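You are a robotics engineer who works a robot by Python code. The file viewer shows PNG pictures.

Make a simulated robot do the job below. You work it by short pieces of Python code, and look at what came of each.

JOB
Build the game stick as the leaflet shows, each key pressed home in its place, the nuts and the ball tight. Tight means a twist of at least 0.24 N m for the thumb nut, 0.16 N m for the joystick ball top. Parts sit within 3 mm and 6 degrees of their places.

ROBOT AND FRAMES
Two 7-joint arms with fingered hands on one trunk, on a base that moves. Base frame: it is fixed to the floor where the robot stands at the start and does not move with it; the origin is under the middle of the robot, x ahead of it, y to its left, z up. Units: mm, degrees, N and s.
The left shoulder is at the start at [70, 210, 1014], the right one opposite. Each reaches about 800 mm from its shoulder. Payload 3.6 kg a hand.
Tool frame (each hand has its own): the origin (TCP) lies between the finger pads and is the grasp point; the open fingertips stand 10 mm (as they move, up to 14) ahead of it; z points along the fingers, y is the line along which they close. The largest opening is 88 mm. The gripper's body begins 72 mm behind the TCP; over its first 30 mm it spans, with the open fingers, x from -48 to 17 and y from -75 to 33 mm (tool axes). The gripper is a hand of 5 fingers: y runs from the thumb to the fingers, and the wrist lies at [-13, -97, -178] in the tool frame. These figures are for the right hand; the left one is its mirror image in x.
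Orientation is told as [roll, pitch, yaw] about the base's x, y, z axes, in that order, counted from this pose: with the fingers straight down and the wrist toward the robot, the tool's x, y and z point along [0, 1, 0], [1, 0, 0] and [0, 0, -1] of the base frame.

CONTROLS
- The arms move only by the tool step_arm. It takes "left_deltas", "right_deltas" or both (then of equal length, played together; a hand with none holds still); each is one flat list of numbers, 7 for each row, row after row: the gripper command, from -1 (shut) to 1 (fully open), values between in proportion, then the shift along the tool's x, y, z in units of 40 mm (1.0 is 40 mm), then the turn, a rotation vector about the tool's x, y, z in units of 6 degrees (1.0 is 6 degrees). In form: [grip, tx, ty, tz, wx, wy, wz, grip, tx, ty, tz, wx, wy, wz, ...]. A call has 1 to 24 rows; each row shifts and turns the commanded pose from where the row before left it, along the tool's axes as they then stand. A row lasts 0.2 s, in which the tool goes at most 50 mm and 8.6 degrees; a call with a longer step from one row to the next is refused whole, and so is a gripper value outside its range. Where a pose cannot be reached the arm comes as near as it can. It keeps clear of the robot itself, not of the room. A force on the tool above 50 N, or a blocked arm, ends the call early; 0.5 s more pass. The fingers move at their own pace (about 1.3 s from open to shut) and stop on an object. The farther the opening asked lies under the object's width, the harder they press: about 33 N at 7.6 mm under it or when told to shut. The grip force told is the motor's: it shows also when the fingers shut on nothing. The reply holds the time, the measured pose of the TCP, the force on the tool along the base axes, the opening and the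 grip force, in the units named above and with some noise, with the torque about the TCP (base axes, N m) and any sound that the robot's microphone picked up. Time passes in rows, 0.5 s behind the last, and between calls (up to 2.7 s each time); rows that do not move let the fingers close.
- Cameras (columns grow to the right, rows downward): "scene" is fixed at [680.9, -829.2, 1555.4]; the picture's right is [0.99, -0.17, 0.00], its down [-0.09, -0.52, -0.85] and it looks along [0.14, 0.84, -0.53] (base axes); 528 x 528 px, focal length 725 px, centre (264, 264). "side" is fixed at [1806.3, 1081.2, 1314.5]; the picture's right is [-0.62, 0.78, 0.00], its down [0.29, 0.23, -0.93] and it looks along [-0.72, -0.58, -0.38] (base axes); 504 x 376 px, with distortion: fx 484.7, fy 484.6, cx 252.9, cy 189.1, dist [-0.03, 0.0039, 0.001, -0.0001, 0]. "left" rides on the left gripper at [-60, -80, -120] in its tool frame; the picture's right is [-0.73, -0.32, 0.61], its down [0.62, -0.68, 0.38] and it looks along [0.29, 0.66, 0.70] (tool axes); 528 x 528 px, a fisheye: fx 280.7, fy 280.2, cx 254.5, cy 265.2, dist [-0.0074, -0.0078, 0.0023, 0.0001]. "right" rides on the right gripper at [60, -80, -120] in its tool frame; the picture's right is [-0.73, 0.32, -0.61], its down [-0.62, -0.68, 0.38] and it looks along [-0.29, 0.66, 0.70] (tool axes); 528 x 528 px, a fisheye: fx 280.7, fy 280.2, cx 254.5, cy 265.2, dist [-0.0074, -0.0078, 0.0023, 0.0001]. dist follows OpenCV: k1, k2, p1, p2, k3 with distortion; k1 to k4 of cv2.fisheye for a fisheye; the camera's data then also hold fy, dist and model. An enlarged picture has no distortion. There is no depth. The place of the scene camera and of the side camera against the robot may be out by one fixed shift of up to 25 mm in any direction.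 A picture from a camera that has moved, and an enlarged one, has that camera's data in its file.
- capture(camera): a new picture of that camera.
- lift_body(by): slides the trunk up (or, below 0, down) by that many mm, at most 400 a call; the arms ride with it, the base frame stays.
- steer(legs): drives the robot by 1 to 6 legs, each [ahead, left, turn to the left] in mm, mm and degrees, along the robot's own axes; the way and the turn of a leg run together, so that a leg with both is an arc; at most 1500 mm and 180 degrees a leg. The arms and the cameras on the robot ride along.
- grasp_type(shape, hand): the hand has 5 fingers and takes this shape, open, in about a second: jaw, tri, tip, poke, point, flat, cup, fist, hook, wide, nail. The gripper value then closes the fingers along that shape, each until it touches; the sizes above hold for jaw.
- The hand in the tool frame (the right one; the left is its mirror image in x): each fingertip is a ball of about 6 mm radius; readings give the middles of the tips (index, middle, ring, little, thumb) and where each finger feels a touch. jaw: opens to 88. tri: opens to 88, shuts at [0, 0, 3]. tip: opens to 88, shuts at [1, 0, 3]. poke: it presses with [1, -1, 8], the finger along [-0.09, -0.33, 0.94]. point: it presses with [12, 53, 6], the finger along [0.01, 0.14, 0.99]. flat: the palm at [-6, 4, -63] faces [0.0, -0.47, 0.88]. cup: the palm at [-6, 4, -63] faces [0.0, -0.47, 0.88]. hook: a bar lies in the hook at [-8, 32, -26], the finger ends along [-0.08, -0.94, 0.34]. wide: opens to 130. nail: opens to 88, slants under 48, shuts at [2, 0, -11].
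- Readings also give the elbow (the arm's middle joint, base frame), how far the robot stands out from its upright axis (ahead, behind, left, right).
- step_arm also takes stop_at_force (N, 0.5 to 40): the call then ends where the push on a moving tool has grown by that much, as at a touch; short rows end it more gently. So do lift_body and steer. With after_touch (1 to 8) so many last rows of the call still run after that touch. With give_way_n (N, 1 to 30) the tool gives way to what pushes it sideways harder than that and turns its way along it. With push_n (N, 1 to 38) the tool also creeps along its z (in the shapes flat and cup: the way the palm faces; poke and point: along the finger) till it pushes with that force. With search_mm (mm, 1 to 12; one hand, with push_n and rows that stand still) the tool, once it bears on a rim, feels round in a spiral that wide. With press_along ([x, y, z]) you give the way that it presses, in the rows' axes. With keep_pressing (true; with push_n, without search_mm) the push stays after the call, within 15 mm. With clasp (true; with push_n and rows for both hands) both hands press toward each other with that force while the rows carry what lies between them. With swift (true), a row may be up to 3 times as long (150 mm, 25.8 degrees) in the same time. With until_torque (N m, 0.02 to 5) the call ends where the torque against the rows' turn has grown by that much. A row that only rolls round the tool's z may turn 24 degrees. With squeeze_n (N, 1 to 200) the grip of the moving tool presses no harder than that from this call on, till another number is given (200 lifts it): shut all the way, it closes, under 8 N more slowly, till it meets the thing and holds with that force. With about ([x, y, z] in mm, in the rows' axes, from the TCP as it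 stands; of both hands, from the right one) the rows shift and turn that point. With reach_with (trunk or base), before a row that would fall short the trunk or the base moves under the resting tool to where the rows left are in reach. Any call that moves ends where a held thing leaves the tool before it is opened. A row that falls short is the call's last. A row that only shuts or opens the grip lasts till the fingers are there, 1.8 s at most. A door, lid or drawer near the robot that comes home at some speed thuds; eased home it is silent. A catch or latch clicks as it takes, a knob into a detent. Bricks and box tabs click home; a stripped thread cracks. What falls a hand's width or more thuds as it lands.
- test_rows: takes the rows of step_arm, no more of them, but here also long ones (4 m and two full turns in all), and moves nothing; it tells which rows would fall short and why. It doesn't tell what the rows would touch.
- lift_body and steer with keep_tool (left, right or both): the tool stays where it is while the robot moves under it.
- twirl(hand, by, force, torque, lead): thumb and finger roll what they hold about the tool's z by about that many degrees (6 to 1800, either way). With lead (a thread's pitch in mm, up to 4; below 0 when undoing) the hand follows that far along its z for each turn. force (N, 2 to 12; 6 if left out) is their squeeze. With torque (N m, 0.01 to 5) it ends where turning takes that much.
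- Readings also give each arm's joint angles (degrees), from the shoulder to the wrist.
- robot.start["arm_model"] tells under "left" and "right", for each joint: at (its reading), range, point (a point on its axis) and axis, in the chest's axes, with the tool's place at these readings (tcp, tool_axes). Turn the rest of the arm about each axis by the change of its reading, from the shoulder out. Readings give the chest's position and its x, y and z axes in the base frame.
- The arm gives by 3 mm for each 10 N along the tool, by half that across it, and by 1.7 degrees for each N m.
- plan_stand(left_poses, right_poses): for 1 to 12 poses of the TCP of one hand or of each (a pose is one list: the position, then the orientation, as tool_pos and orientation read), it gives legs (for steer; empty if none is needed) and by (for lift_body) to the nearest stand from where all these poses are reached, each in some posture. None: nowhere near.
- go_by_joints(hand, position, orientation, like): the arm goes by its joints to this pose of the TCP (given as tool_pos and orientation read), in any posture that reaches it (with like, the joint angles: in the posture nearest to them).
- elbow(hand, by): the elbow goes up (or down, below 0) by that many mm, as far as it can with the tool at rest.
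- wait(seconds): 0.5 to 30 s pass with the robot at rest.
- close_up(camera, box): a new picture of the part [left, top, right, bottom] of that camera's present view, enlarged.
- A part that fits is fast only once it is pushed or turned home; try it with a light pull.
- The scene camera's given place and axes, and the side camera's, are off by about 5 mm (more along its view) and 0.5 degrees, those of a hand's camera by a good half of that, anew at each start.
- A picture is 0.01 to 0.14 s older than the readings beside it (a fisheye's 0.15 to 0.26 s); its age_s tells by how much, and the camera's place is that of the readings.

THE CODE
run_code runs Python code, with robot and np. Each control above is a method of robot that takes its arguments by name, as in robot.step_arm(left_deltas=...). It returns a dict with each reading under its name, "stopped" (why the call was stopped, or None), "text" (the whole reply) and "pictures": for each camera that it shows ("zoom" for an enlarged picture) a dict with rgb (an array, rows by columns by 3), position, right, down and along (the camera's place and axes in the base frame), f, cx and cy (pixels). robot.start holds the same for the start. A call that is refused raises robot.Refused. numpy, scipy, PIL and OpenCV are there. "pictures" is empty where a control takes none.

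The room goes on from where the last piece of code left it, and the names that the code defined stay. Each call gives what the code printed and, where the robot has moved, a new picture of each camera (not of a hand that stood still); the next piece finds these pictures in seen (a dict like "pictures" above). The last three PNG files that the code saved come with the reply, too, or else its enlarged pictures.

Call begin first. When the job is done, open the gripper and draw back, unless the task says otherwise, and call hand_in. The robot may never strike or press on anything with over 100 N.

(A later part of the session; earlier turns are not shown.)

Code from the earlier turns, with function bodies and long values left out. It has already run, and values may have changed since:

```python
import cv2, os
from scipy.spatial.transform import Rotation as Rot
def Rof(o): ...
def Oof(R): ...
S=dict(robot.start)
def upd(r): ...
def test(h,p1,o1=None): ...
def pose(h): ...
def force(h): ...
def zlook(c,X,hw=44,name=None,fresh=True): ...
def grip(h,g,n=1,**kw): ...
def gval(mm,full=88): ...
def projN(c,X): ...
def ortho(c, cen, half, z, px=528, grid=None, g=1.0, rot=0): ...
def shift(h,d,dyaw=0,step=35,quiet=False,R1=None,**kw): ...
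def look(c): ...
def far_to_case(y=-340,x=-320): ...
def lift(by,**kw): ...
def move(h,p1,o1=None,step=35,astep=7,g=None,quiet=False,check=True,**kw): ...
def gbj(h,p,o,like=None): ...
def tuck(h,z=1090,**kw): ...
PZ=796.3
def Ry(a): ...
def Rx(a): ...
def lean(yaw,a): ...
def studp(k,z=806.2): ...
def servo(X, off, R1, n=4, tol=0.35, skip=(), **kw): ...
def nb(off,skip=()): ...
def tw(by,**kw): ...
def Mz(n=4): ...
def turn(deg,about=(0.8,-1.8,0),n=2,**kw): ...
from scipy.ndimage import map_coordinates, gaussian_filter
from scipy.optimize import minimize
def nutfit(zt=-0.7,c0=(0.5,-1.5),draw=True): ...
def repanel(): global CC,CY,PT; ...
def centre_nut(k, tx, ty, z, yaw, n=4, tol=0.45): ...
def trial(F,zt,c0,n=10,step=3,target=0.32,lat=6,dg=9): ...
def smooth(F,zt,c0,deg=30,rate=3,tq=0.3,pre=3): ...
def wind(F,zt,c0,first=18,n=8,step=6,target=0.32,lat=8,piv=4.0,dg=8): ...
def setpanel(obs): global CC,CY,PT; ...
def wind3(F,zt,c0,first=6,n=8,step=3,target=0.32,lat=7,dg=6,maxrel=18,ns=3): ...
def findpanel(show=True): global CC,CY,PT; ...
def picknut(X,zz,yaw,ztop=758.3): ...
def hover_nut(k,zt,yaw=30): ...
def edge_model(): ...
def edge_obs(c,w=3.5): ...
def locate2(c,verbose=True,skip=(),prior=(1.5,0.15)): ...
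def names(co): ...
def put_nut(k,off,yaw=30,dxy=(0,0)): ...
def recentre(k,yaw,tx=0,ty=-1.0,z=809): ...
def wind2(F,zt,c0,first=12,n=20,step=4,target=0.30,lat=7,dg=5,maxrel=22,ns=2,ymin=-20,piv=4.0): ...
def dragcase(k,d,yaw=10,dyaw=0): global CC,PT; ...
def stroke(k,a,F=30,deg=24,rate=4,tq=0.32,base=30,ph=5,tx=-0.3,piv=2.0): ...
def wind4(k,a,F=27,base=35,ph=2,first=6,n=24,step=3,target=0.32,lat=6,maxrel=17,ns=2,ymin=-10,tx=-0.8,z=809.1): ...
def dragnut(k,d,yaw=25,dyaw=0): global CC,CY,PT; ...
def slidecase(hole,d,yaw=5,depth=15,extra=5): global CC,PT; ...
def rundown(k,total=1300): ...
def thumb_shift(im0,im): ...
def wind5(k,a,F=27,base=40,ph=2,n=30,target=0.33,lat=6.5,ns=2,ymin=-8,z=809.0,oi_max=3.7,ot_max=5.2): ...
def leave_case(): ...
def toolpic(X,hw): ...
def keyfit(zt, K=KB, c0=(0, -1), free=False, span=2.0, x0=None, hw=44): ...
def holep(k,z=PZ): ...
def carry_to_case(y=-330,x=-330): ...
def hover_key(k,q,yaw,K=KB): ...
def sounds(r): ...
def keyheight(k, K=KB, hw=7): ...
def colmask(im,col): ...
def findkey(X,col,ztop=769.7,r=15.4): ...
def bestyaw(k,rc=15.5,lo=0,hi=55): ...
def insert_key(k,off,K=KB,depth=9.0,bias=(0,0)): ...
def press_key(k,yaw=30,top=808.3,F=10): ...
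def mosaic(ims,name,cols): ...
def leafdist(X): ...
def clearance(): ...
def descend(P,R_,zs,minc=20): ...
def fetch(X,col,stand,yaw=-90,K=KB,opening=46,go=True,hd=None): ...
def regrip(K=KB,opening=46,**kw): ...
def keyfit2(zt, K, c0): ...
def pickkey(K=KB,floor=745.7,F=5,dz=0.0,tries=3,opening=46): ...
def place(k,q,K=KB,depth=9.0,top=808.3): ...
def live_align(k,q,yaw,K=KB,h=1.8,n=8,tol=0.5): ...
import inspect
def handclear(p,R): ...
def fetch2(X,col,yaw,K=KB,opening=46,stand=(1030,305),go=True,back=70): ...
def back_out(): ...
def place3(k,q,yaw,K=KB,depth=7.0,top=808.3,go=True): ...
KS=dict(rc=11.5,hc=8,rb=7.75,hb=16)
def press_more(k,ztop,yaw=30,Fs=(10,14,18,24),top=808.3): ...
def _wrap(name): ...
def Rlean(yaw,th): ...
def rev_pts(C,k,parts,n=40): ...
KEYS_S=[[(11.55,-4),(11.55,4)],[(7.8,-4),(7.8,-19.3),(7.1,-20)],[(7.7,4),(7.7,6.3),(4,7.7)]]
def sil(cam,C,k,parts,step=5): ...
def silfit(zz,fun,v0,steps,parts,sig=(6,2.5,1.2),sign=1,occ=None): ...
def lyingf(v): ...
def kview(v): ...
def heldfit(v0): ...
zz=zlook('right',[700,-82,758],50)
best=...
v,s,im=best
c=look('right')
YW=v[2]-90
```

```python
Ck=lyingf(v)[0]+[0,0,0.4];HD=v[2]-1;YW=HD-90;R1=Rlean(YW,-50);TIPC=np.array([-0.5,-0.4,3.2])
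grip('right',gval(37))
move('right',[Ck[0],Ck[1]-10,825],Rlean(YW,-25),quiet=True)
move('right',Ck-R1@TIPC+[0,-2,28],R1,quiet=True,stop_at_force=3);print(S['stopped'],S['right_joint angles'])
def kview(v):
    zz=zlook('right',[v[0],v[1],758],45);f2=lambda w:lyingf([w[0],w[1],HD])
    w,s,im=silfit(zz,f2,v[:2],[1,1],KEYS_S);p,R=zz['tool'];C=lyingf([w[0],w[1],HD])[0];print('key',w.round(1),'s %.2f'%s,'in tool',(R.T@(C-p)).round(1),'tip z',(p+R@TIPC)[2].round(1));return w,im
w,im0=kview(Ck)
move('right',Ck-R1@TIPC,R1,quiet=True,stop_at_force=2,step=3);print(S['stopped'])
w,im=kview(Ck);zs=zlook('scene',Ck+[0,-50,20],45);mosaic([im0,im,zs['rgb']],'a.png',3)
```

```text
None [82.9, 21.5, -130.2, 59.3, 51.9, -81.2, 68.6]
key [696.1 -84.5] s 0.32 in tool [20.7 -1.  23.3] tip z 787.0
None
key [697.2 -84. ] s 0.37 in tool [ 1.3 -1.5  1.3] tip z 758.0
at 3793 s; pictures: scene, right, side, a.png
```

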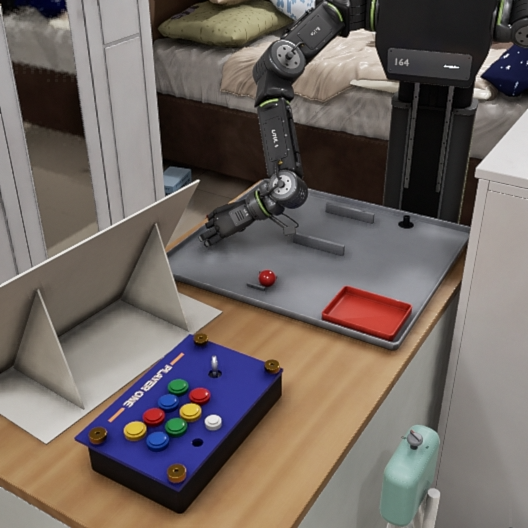

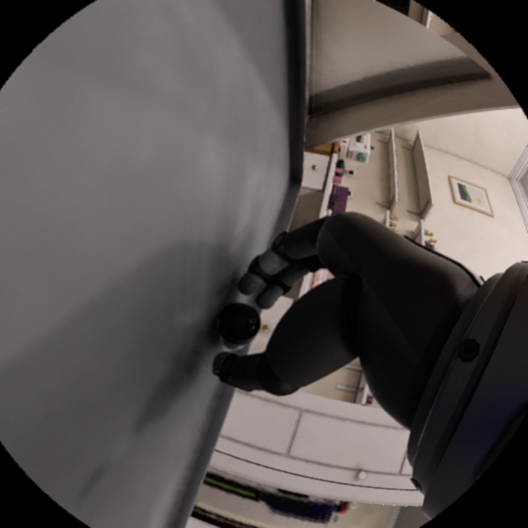

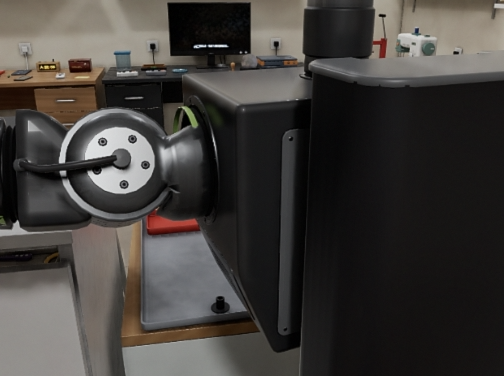

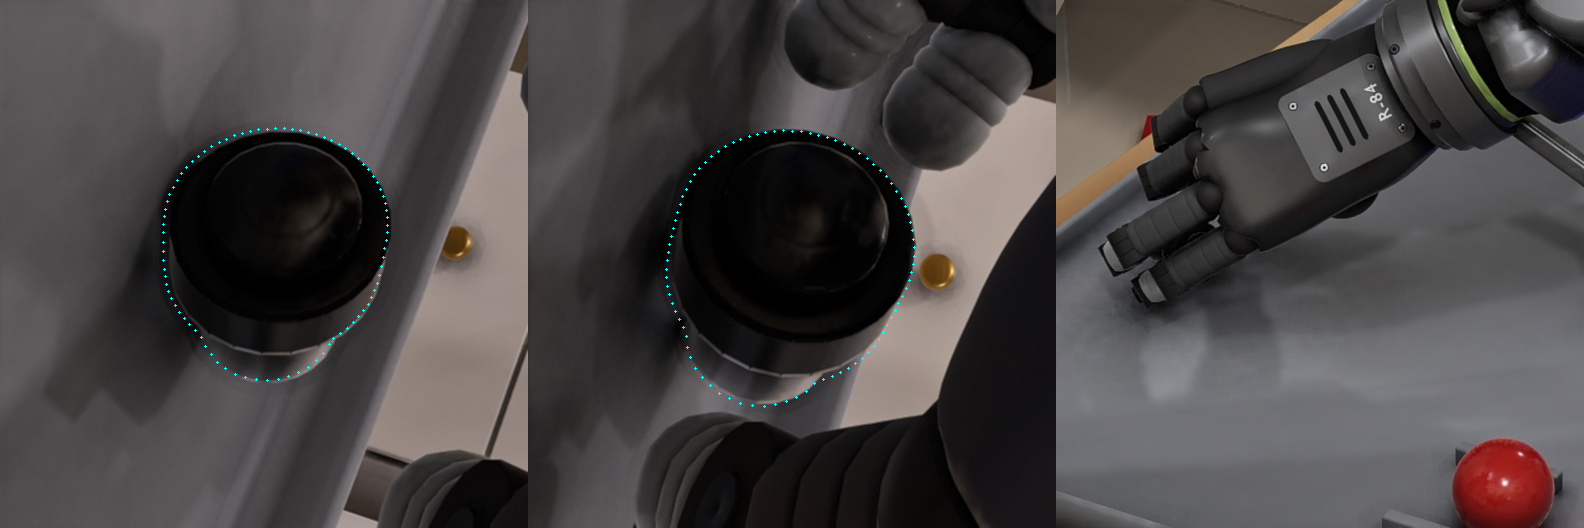

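```python
def ringfit(zz,t,C0,k,arcs,free_axis=True,sig=1.4,wz=0.0):
    g=np.log(zz['rgb'].astype(float)+12);gx=gaussian_filter(g,(sig,sig,0),order=(0,1,0));gy=gaussian_filter(g,(sig,sig,0),order=(1,0,0))
    k0=np.array(k,float);k0/=np.linalg.norm(k0);d=t['position']-C0;L=np.linalg.norm(d);a0=d-(d@k0)*k0;a0/=np.linalg.norm(a0);b0=np.cross(k0,a0);los=d/L;e1=b0;e2=np.cross(los,b0)
    def pts(v):
        Rr=Rot.from_rotvec(np.radians(v[3])*a0+np.radians(v[4])*b0).as_matrix();a,b,k=Rr@a0,Rr@b0,Rr@k0;C=C0+v[0]*e1+v[1]*e2+v[2]*los
        X=np.vstack([C+h*k+r*(np.outer(np.cos(np.radians(an)),a)+np.outer(np.sin(np.radians(an)),b)) for r,h,an in arcs]);Tn=np.vstack([np.outer(-np.sin(np.radians(an)),a)+np.outer(np.cos(np.radians(an)),b) for r,h,an in arcs])
        u=projN(t,X);w=projN(t,X+0.1*Tn)-u;w/=np.linalg.norm(w,axis=1)[:,None];return u,np.c_[w[:,1],-w[:,0]],C,k
    def sc(v):
        u,n,_,_=pts(v);d=0
        for ch in range(3): d=d+(map_coordinates(gx[...,ch],u.T[::-1],order=1)*n[:,0]+map_coordinates(gy[...,ch],u.T[::-1],order=1)*n[:,1])**2
        return -np.mean(np.sqrt(np.sqrt(d)+1e-4))+wz*v[2]**2+(0.0001 if free_axis else 0.05)*(v[3]**2+v[4]**2)
    st_=sorted([(sc(v),tuple(v)) for v in [np.array([x,y,z,0,0.]) for x in np.arange(-1.5,1.6,.3) for y in np.arange(-1.5,1.6,.3) for z in(-4,-2,0,2,4)]])[:6]
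    b=min([minimize(sc,np.array(v),method='Nelder-Mead',options=dict(initial_simplex=np.array(v)+np.r_[np.zeros((1,5)),np.diag([.3,.3,1.5,3,3])],xatol=.02,fatol=1e-5,maxfev=600)) for s,v in st_],key=lambda r:r.fun)
    u,n,C,k=pts(b.x);im=zz['rgb'].copy()
    for w in u: cv2.circle(im,(int(round(w[0])),int(round(w[1]))),1,(0,255,255),-1)
    return C,k,-b.fun,im
ARC_S=[(11.5,3.85,np.arange(0,360,6)),(11.5,-3.85,np.arange(-75,76,6))]
c=look('right');p,R=c['tool'];zz,t=toolpic(p+R@[0.5,-1,2],36)
kt=R.T@lyingf([0,0,HD])[1]
C,k,s,im=ringfit(zz,t,np.array([0.5,-1.2,2.2]),kt,ARC_S);print(C.round(2),k.round(2),kt.round(2),s,'T',(p+R@C).round(1))
mosaic([np.clip(im*2.0,0,255).astype(np.uint8)],'a.png',1)
```

```text
[-0.27  1.05  4.31] [ 0.44 -0.01 -0.9 ] [ 0.45  0.01 -0.89] 0.5755985563093929 T [695.6 -80.2 757.1]
at 3793 s; pictures: a.png
```

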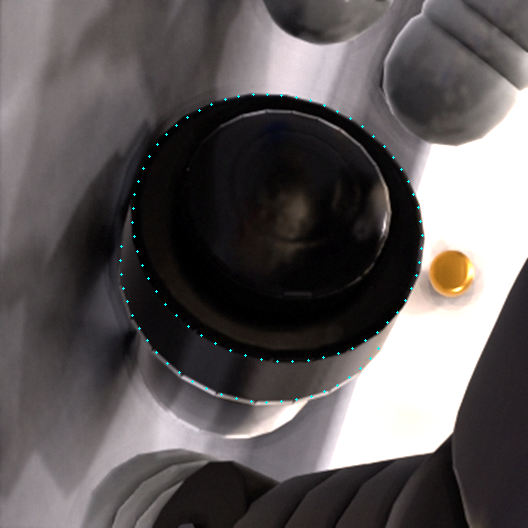

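```python
grip('right',-1,squeeze_n=5);grip('right',-1,n=2);print(S['right_touch'],S['right_finger_gap'])
shift('right',[0,0,14],step=5,quiet=True);print(S['right_touch'],S['right_finger_gap'])
c=look('right');p,R=c['tool'];zz,t=toolpic(p+R@[0.5,-1,2],36)
C,k,s,im=ringfit(zz,t,np.array([-0.3,0.5,3.8]),kt,ARC_S,wz=0.002);print(C.round(2),k.round(2),s,np.degrees(np.arctan2(k[0],-k[2])))
mosaic([np.clip(im*2.0,0,255).astype(np.uint8)],'a.png',1)
```

```text
[[5.8, 10.4, 3.5], [-5.0, 8.6, 4.2], None, None, [-0.1, -12.5, 3.5]] 16.5
[[6.4, 11.6, 2.6], [-5.0, 9.0, 4.3], None, None, [1.2, -10.8, 2.5]] 15.0
[-0.02  0.97  4.89] [ 0.43  0.   -0.9 ] 0.5181521227633731 25.640559792140188
at 3797 s; pictures: scene, right, side, a.png
```

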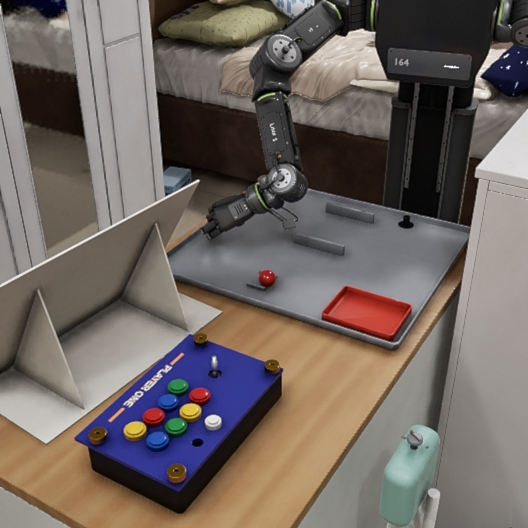

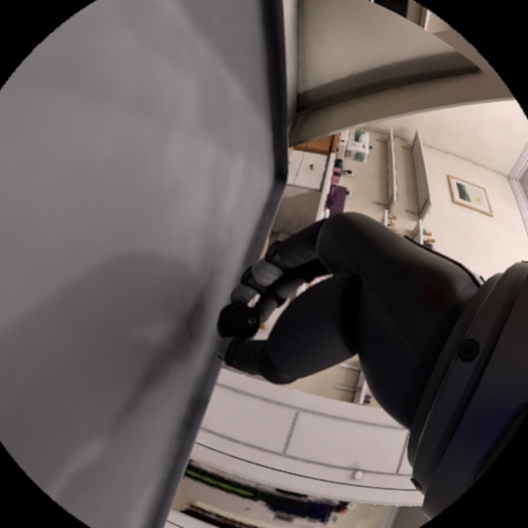

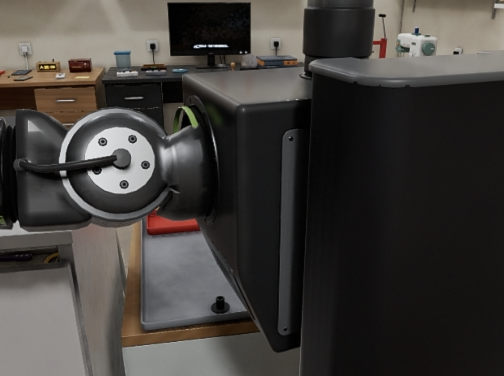

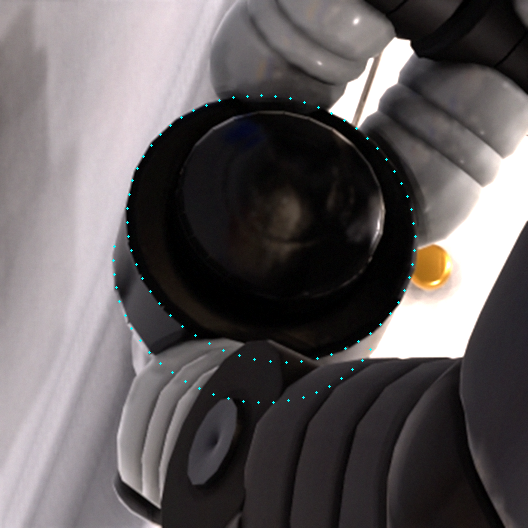

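```python
Cin=C.copy();Xs=np.array([715,-125,765.7])
Rm=Rlean(YW,-10);move('right',np.array([705,-105,775])-Rm@Cin,Rm,quiet=True,astep=6)
R2=Rlean(YW,26);move('right',Xs+[0,0,6]-R2@Cin,R2,quiet=True,astep=6);print(S['right_touch'],S['right_finger_gap'],S['right_joint angles'])
c=look('right');p,R=c['tool'];zz,t=toolpic(p+R@[0.5,-1,2],36)
C,k,s,im=ringfit(zz,t,Cin,k,ARC_S,wz=0.002);print(C.round(2),'axis in T',(R@k).round(2),s)
zs=zlook('scene',Xs,14);mosaic([np.clip(im*1.5,0,255).astype(np.uint8),zs['rgb']],'a.png',2)
```

```text
[[6.3, 9.6, 2.7], [-5.4, 9.2, 3.8], None, None, [0.1, -12.9, 1.8]] 16.7 [76.0, 60.3, -110.4, 90.6, 30.3, -27.5, 109.6]
[-0.24  0.23  4.02] axis in T [0.01 0.03 1.  ] 0.4923790543090058
at 3801 s; pictures: scene, right, side, a.png
```

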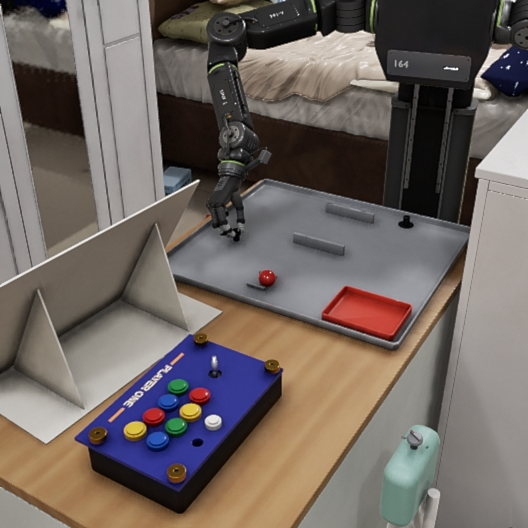

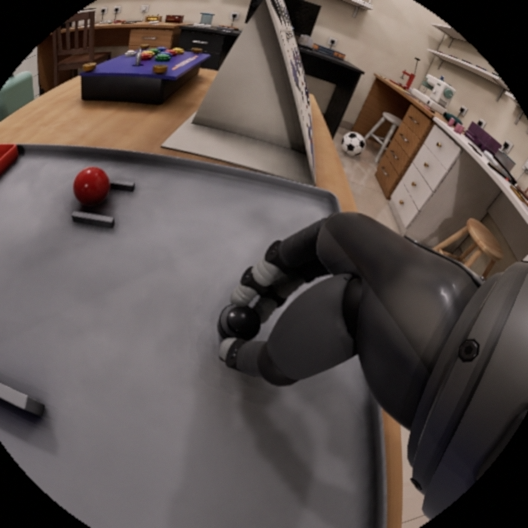

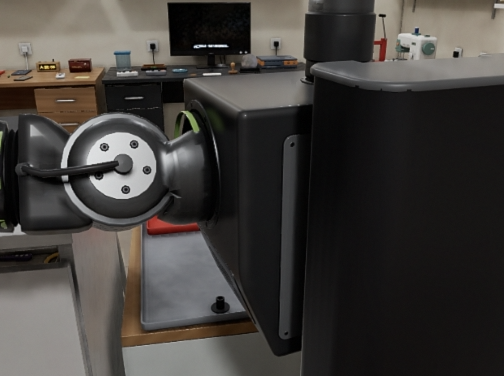

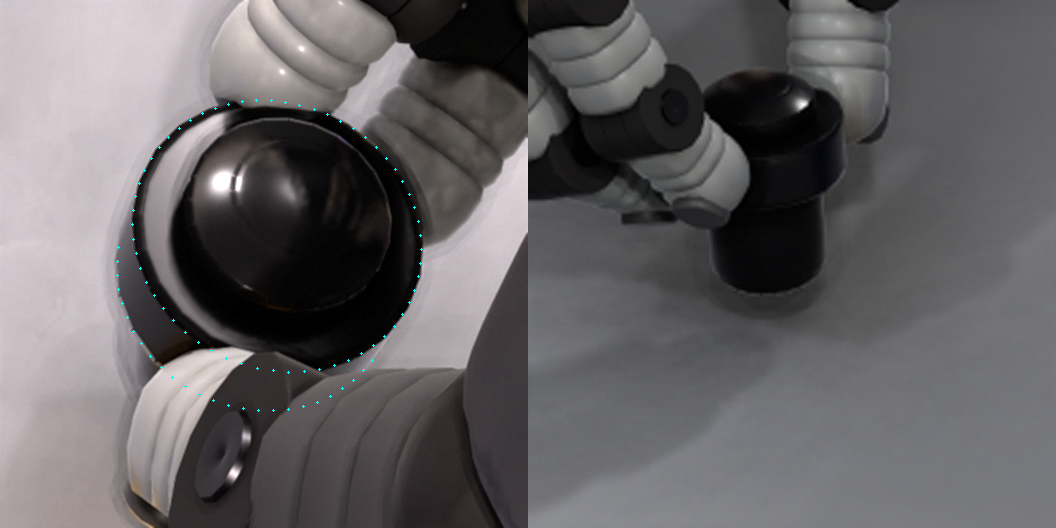

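```python
r=shift('right',[0,0,-9],step=1.0,stop_at_force=1.2,quiet=True);p,R=pose('right');print(r['stopped'],(p+R@C).round(1),force('right'))
grip('right',gval(36));shift('right',[0,0,30],quiet=True,step=10)
move('right',[Xs[0],Xs[1],800],Rlean(YW,0),quiet=True)
move('right',[Xs[0],Xs[1],787],[0,0,YW],quiet=True);grip('right',gval(38))
p,R=look('right')['tool'];q,s,im,T_=keyfit(p[2]-769.7,K=KS,c0=(0,-0.6),span=3.2);print(q,s)
zs=zlook('scene',Xs,14);mosaic([im,zs['rgb']],'a.png',2)
```

```text
None [ 716.4 -125.6  764.2] [-0.3  0.8  0.2]
[-1.04 -2.46 17.34  0.    0.  ] 0.5486689960755674
at 3810 s; pictures: scene, right, side, a.png
```

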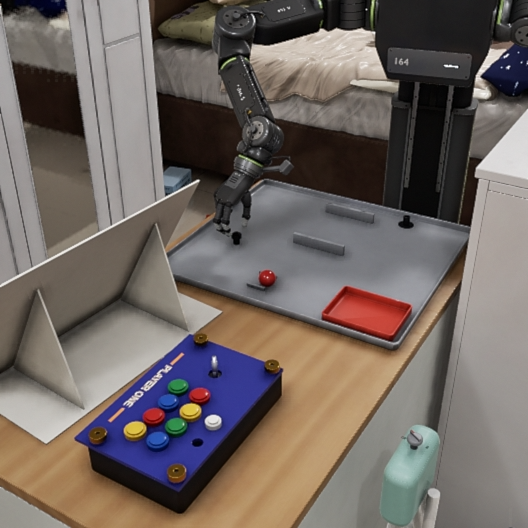

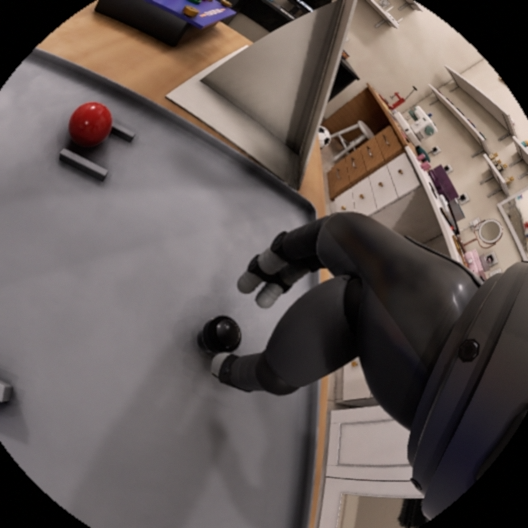

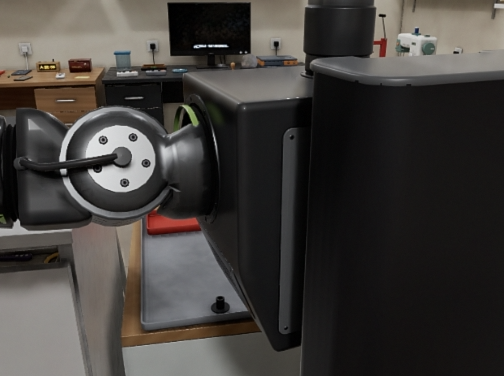

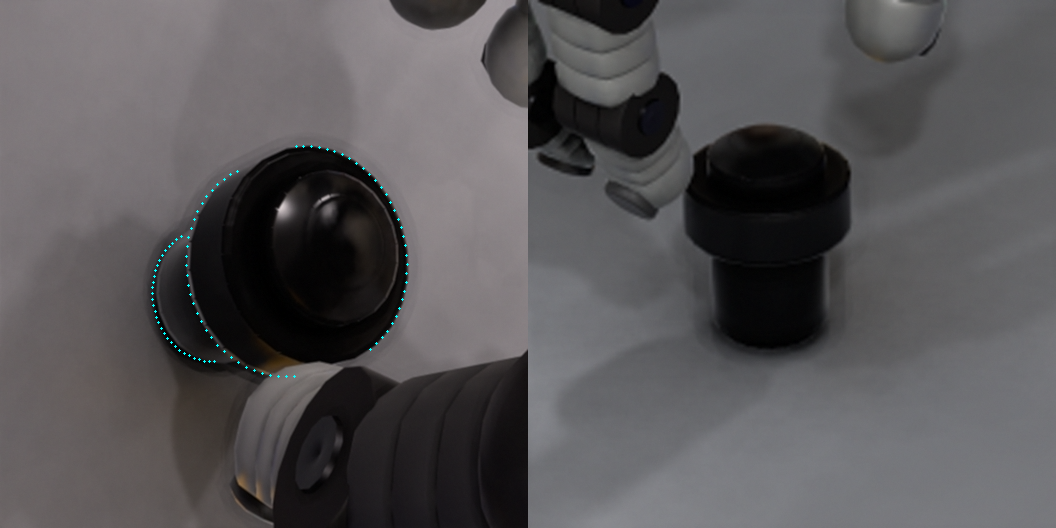

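```python
q,im=pickkey(K=KS,floor=745.0,F=7,tries=1,opening=38);mosaic([np.clip(im*1.5,0,255).astype(np.uint8)],'a.png',1)
```

```text
key at [0.2 0.3] s 0.59 dz -0.8 after 1
zt 0.1 in hand [ 0.51 -0.15  0.34 -1.65  0.6 ] s 0.49 12.9 [[6.7, 10.3, 3.9], [-5.2, 9.1, 2.7], None, None, [1.0, -12.1, 2.8]]
Traceback (most recent call last):
  File "code277", line 1, in <module>
    q,im=pickkey(K=KS,floor=745.0,F=7,tries=1,opening=38);mosaic([np.clip(im*1.5,0,255).astype(np.uint8)],'a.png',1)
         ~~~~~~~^^^^^^^^^^^^^^^^^^^^^^^^^^^^^^^^^^^^^^^^^
  File "code221", line 22, in pickkey
    raise Halt('poor grip')
Halt: poor grip
at 3816 s; pictures: scene, right, side, 5200_zoom.png, 5206_zoom.png, 5213_zoom.png
```

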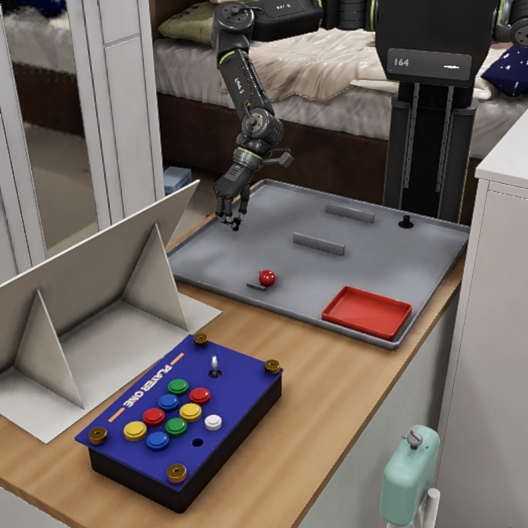

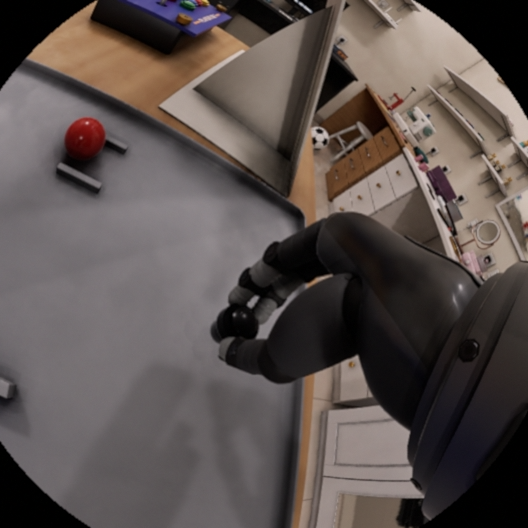

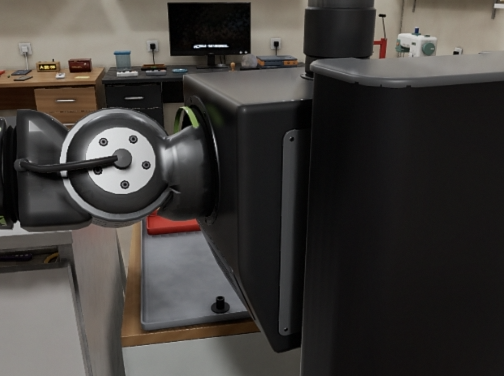

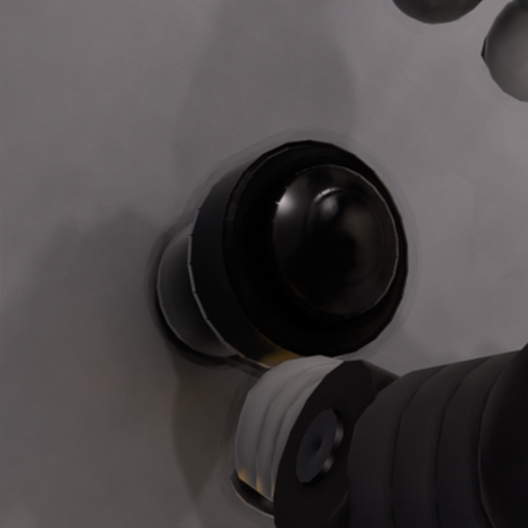

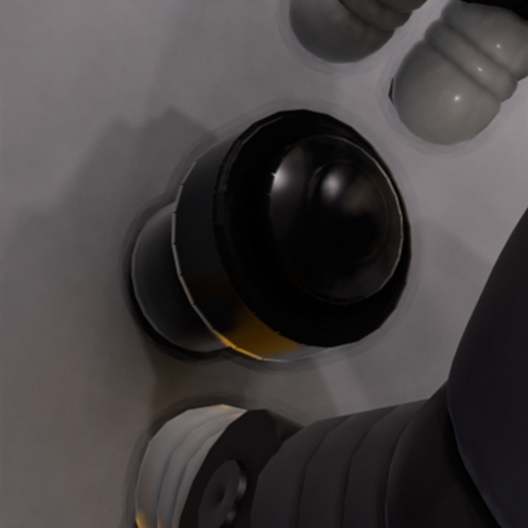

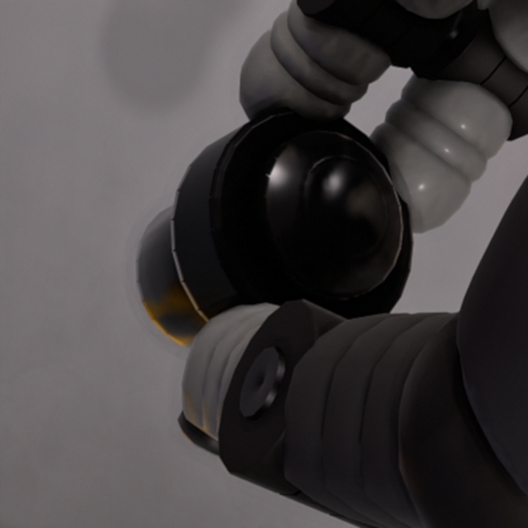

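```python
upd(robot.wait(seconds=8));q,s,im=keyfit2(0.1,KS,(0,-0.3));print(q.round(2),s,S['right_touch'])
assert abs(q[0])<1.8 and abs(q[2])<1.8 and all(S['right_touch'][i] for i in(0,1,4))
move('right',[780,-150,880],[0,0,-175],quiet=True,step=25)
move('right',[860,-220,980],[0,0,-168],quiet=True,step=25)
tuck('right');far_to_case(y=-330,x=-330)
assert S['right_touch'][0] and S['right_touch'][4] and S['right_finger_gap']>5
move('right',[205,-490,905],[0,0,30],quiet=True)
q,s,im0=keyfit2(q[2],KS,q[:2]);print('in hand',q.round(2),'s %.2f'%s,S['right_touch']);mosaic([im0],'b.png',1)
```

```text
[-0.1  -0.07  0.49 -1.03  0.18] 0.4993710124534954 [[5.7, 9.7, 4.2], [-5.1, 9.4, 3.2], None, None, [-0.6, -12.3, 3.5]]
right pos [ 855.  -225.3 1088.3] ori [  -0.3    0.1 -168. ] F [-0.3  0.4 -0.3] M [-0.02 -0.02 -0.03] gap 14.3 gf 7.1 
base [1400.  403.] heading -90.6 chest z 1149.8 stop None
base [489. 392.] heading -89.3 chest z 1149.5 stop None
base [-437.  401.] heading -88.9 chest z 1149.6 stop None
base [-466. -338.] heading 2.3 chest z 1149.1 stop None
base [-321. -326.] heading 0.3 chest z 1149.1 stop None
in hand [-0.34  0.29 -0.1  -1.69  0.68] s 0.51 [[5.9, 9.9, 3.9], [-5.3, 8.9, 3.1], None, None, [0.1, -11.3, 3.7]]
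at 3865 s; pictures: scene, right, left, side, b.png
```

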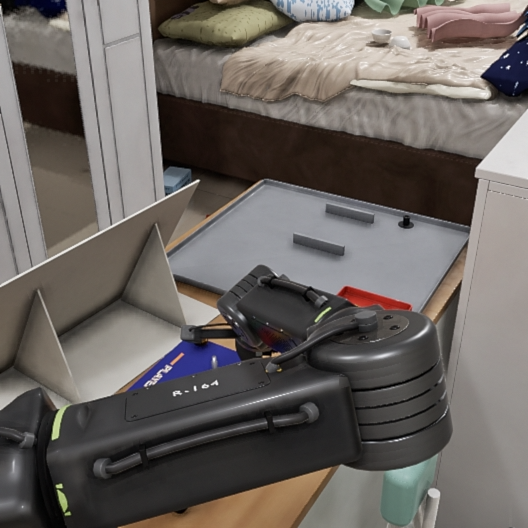

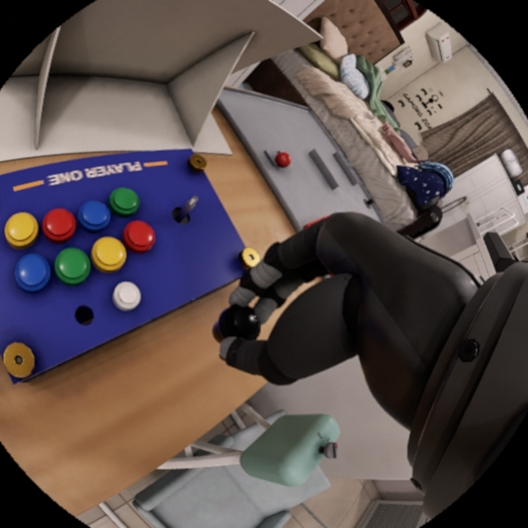

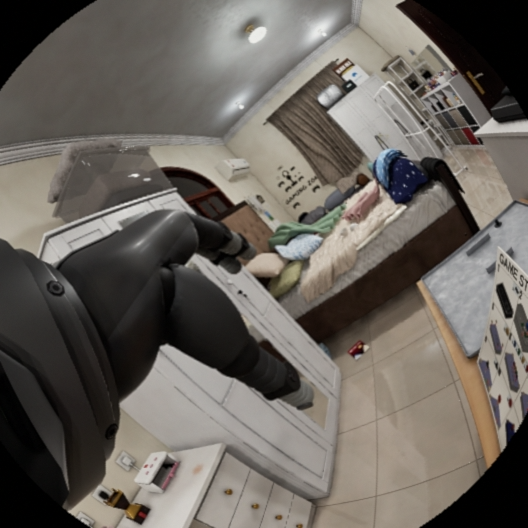

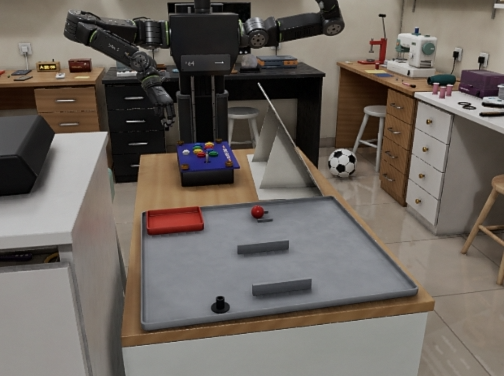

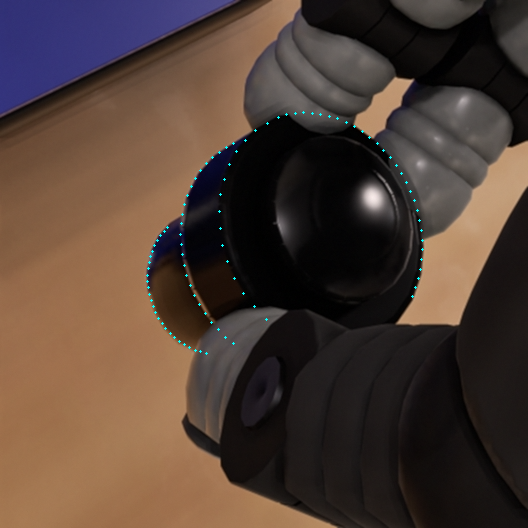

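```python
H=24;off=np.array([q[0]+q[3],q[1]+q[4],q[2]+H])
move('right',holep('S2',870),[0,0,30],quiet=True)
servo(holep('S2',PZ+20),off,[0,0,30],tol=1.5,n=2,stop_at_force=3)
q,s,im=keyfit2(q[2],KS,q[:2]);print(q.round(2),s)
Rk=Rot.from_rotvec([-q[4]/H,q[3]/H,0]).as_matrix();off=q[:3]+Rk@[0,0,H]
Rb=Rof([0,0,30])@Rot.from_rotvec([-0.5*q[4]/H,0.7*q[3]/H,0]).as_matrix().T
c=servo(holep('S2',PZ+1.8),off,Rb,tol=0.45,n=6,stop_at_force=2.5)
q2,s,im2=keyfit2(q[2],KS,q[:2]);print(q2.round(2),s)
p,R=c['tool'];e=holep('S2',PZ+1.8)-(p+R@off);print(e)
mosaic([np.clip(im*1.5,0,255).astype(np.uint8),np.clip(im2*1.5,0,255).astype(np.uint8),zlook('side',holep('S2',PZ+8),7)['rgb']],'a.png',3)
```

```text
err [ -1.59  -0.1  -29.96] ori [ 0.3 -0.  30.4]
err [ 0.75  1.29 -0.32] ori [-0.3  0.1 29.9]
[-1.16  1.32  0.6  -0.97 -0.89] 0.4228773554674617
err [  1.16   1.64 -17.85] ori [-0.3  0.1 29.9]
err [-0.42  1.05 -0.43] ori [ 1.7 -1.  30. ]
err [ 0.48 -0.45  0.82] ori [ 1.7 -0.9 30. ]
err [-1.42 -0.23  0.52] ori [ 1.8 -1.5 29.9]
err [-0.   -0.02 -0.03] ori [ 1.2 -0.8 30. ]
[-0.82  1.14  0.88 -0.55 -0.26] 0.4492209350714459
[-0.   -0.02 -0.03]
at 3874 s; pictures: scene, right, side, a.png
```

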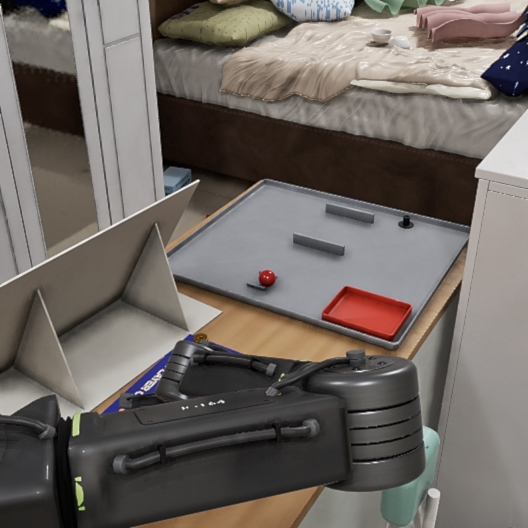

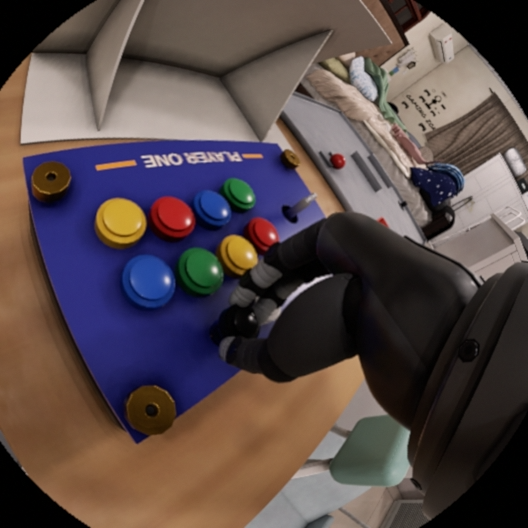

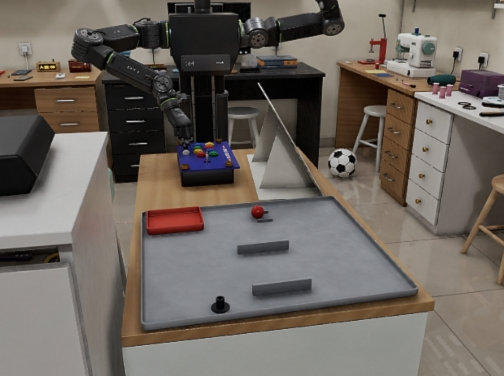

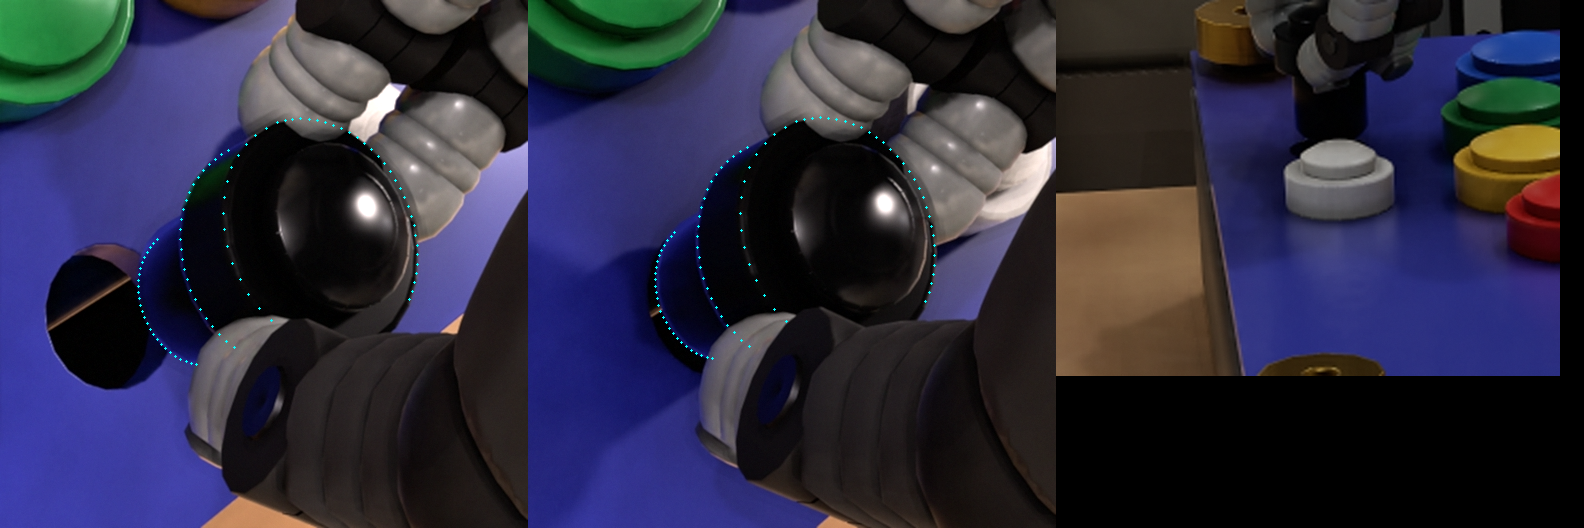

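```python
q,off,e,im=live_align('S2',q2,30,KS,n=6)
mosaic([np.clip(im*1.5,0,255).astype(np.uint8)],'h.png',1);assert np.hypot(*e[:2])<0.9
insert_key('S2',off,KS,9,bias=e[:2])
zs=zlook('side',holep('S2',PZ+8),7);zz=zlook('right',holep('S2',PZ+8),40);mosaic([zs['rgb'],zz['rgb']],'a.png',2)
```

```text
key [-0.9  1.2  0.8 -0.4 -0.4] s 0.46 err [ 0.09 -0.91  0.2 ] tilt 0.4
key [-1.   1.4  1.  -0.3 -0.5] s 0.47 err [0.52 0.41 0.93] tilt 0.5
key [-1.   1.4  1.  -0.3 -0.5] s 0.47 err [-0.49 -0.06 -0.48] tilt 0.5
pt [ 151.22 -434.35  789.58] F [ 1.06  0.21 -0.26] M [0.01, 0.05, 0.04] gap 12.5 [6.5, 11.1, 3.4] [1.3, -10.3, 3.6]
stopped True [] key [-1.1  1.2] 0.29
[]
at 3883 s; pictures: scene, right, side, h.png, a.png
```

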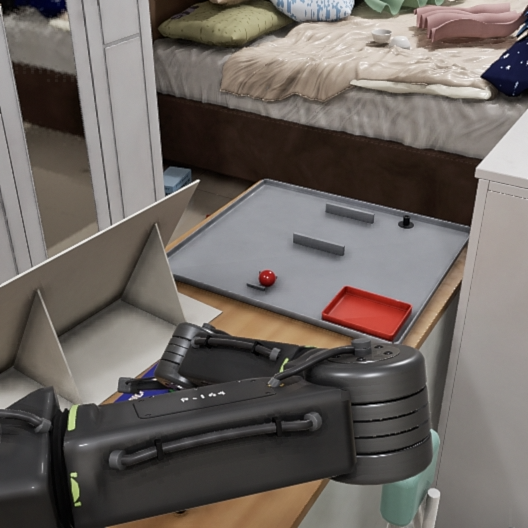

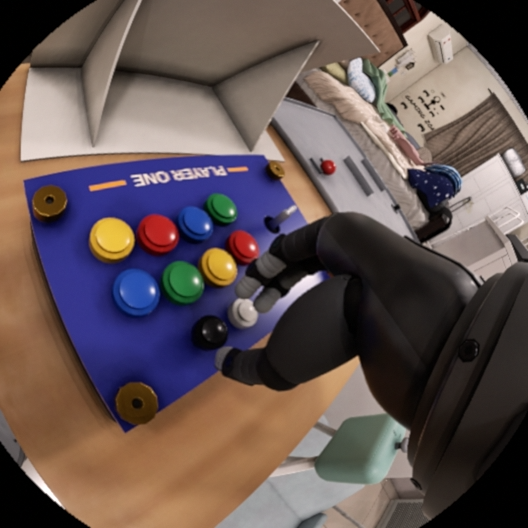

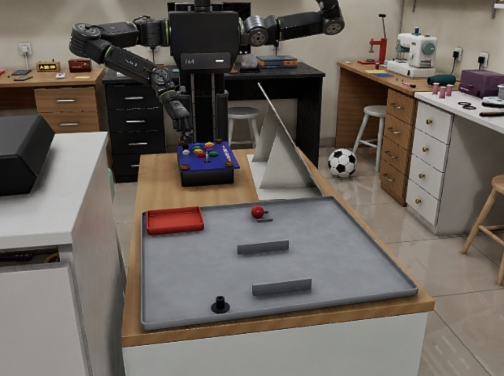

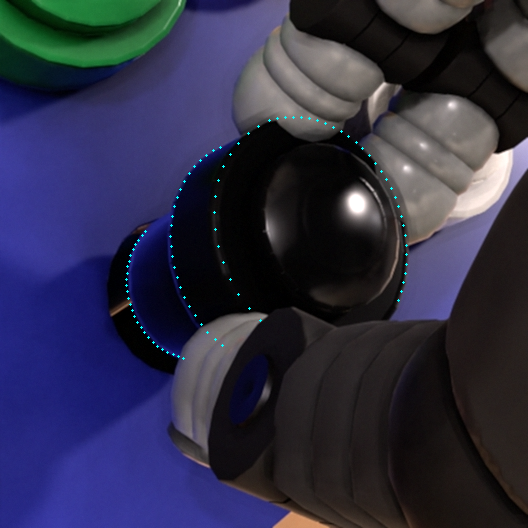

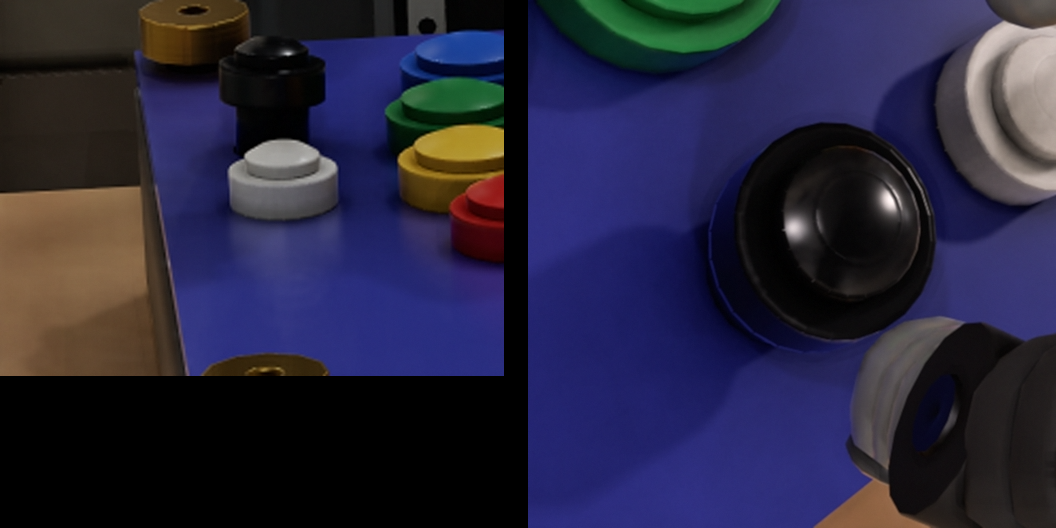

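```python
import os,glob
print(os.getcwd());fs=sorted(glob.glob('*.png'),key=os.path.getmtime);print(len(fs));print([f for f in fs if not f[0].isdigit()])
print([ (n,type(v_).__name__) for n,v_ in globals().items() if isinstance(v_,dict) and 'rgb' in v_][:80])
```

```text
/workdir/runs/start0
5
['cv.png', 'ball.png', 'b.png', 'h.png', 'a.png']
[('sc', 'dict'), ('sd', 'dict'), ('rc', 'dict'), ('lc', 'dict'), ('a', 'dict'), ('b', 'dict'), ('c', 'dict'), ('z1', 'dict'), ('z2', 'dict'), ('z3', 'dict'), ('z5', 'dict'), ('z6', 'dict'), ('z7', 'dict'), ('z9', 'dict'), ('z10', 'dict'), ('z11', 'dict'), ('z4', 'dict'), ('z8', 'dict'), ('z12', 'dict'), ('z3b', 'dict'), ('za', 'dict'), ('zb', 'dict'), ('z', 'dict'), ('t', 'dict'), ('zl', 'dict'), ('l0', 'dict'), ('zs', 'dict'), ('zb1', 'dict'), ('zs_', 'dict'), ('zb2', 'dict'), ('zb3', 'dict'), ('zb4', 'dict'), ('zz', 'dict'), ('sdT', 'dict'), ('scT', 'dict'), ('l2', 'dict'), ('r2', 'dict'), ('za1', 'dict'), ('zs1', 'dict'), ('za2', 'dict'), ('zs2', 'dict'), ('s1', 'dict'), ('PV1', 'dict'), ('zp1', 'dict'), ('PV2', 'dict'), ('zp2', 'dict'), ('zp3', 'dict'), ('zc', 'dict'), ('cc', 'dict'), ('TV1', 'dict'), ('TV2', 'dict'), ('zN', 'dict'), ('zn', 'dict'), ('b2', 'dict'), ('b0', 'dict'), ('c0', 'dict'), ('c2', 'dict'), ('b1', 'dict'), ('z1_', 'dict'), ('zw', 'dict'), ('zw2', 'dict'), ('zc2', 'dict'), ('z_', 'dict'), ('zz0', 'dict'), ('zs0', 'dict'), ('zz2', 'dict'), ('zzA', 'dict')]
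at 3883 s; pictures: none, as the robot has not moved
```

```python
names=['z1','z2','z3','z3b','z4','z5','z6','z7','z8','z9','z10','z11','z12','zl','l0','zb1','zb3','zb4','l2','r2','za1','za2','zs1','s1','PV1','PV2','zp1','zp2','zp3','cc','TV1','TV2','c0','c2','zs_','sc']
ims=[]
for n in names:
    im=cv2.resize(globals()[n]['rgb'],(264,264)).copy();cv2.putText(im,n,(4,20),0,0.7,(255,255,0),2);ims.append(im)
mosaic(ims,'a.png',6)
```

```text
at 3883 s; pictures: a.png
```

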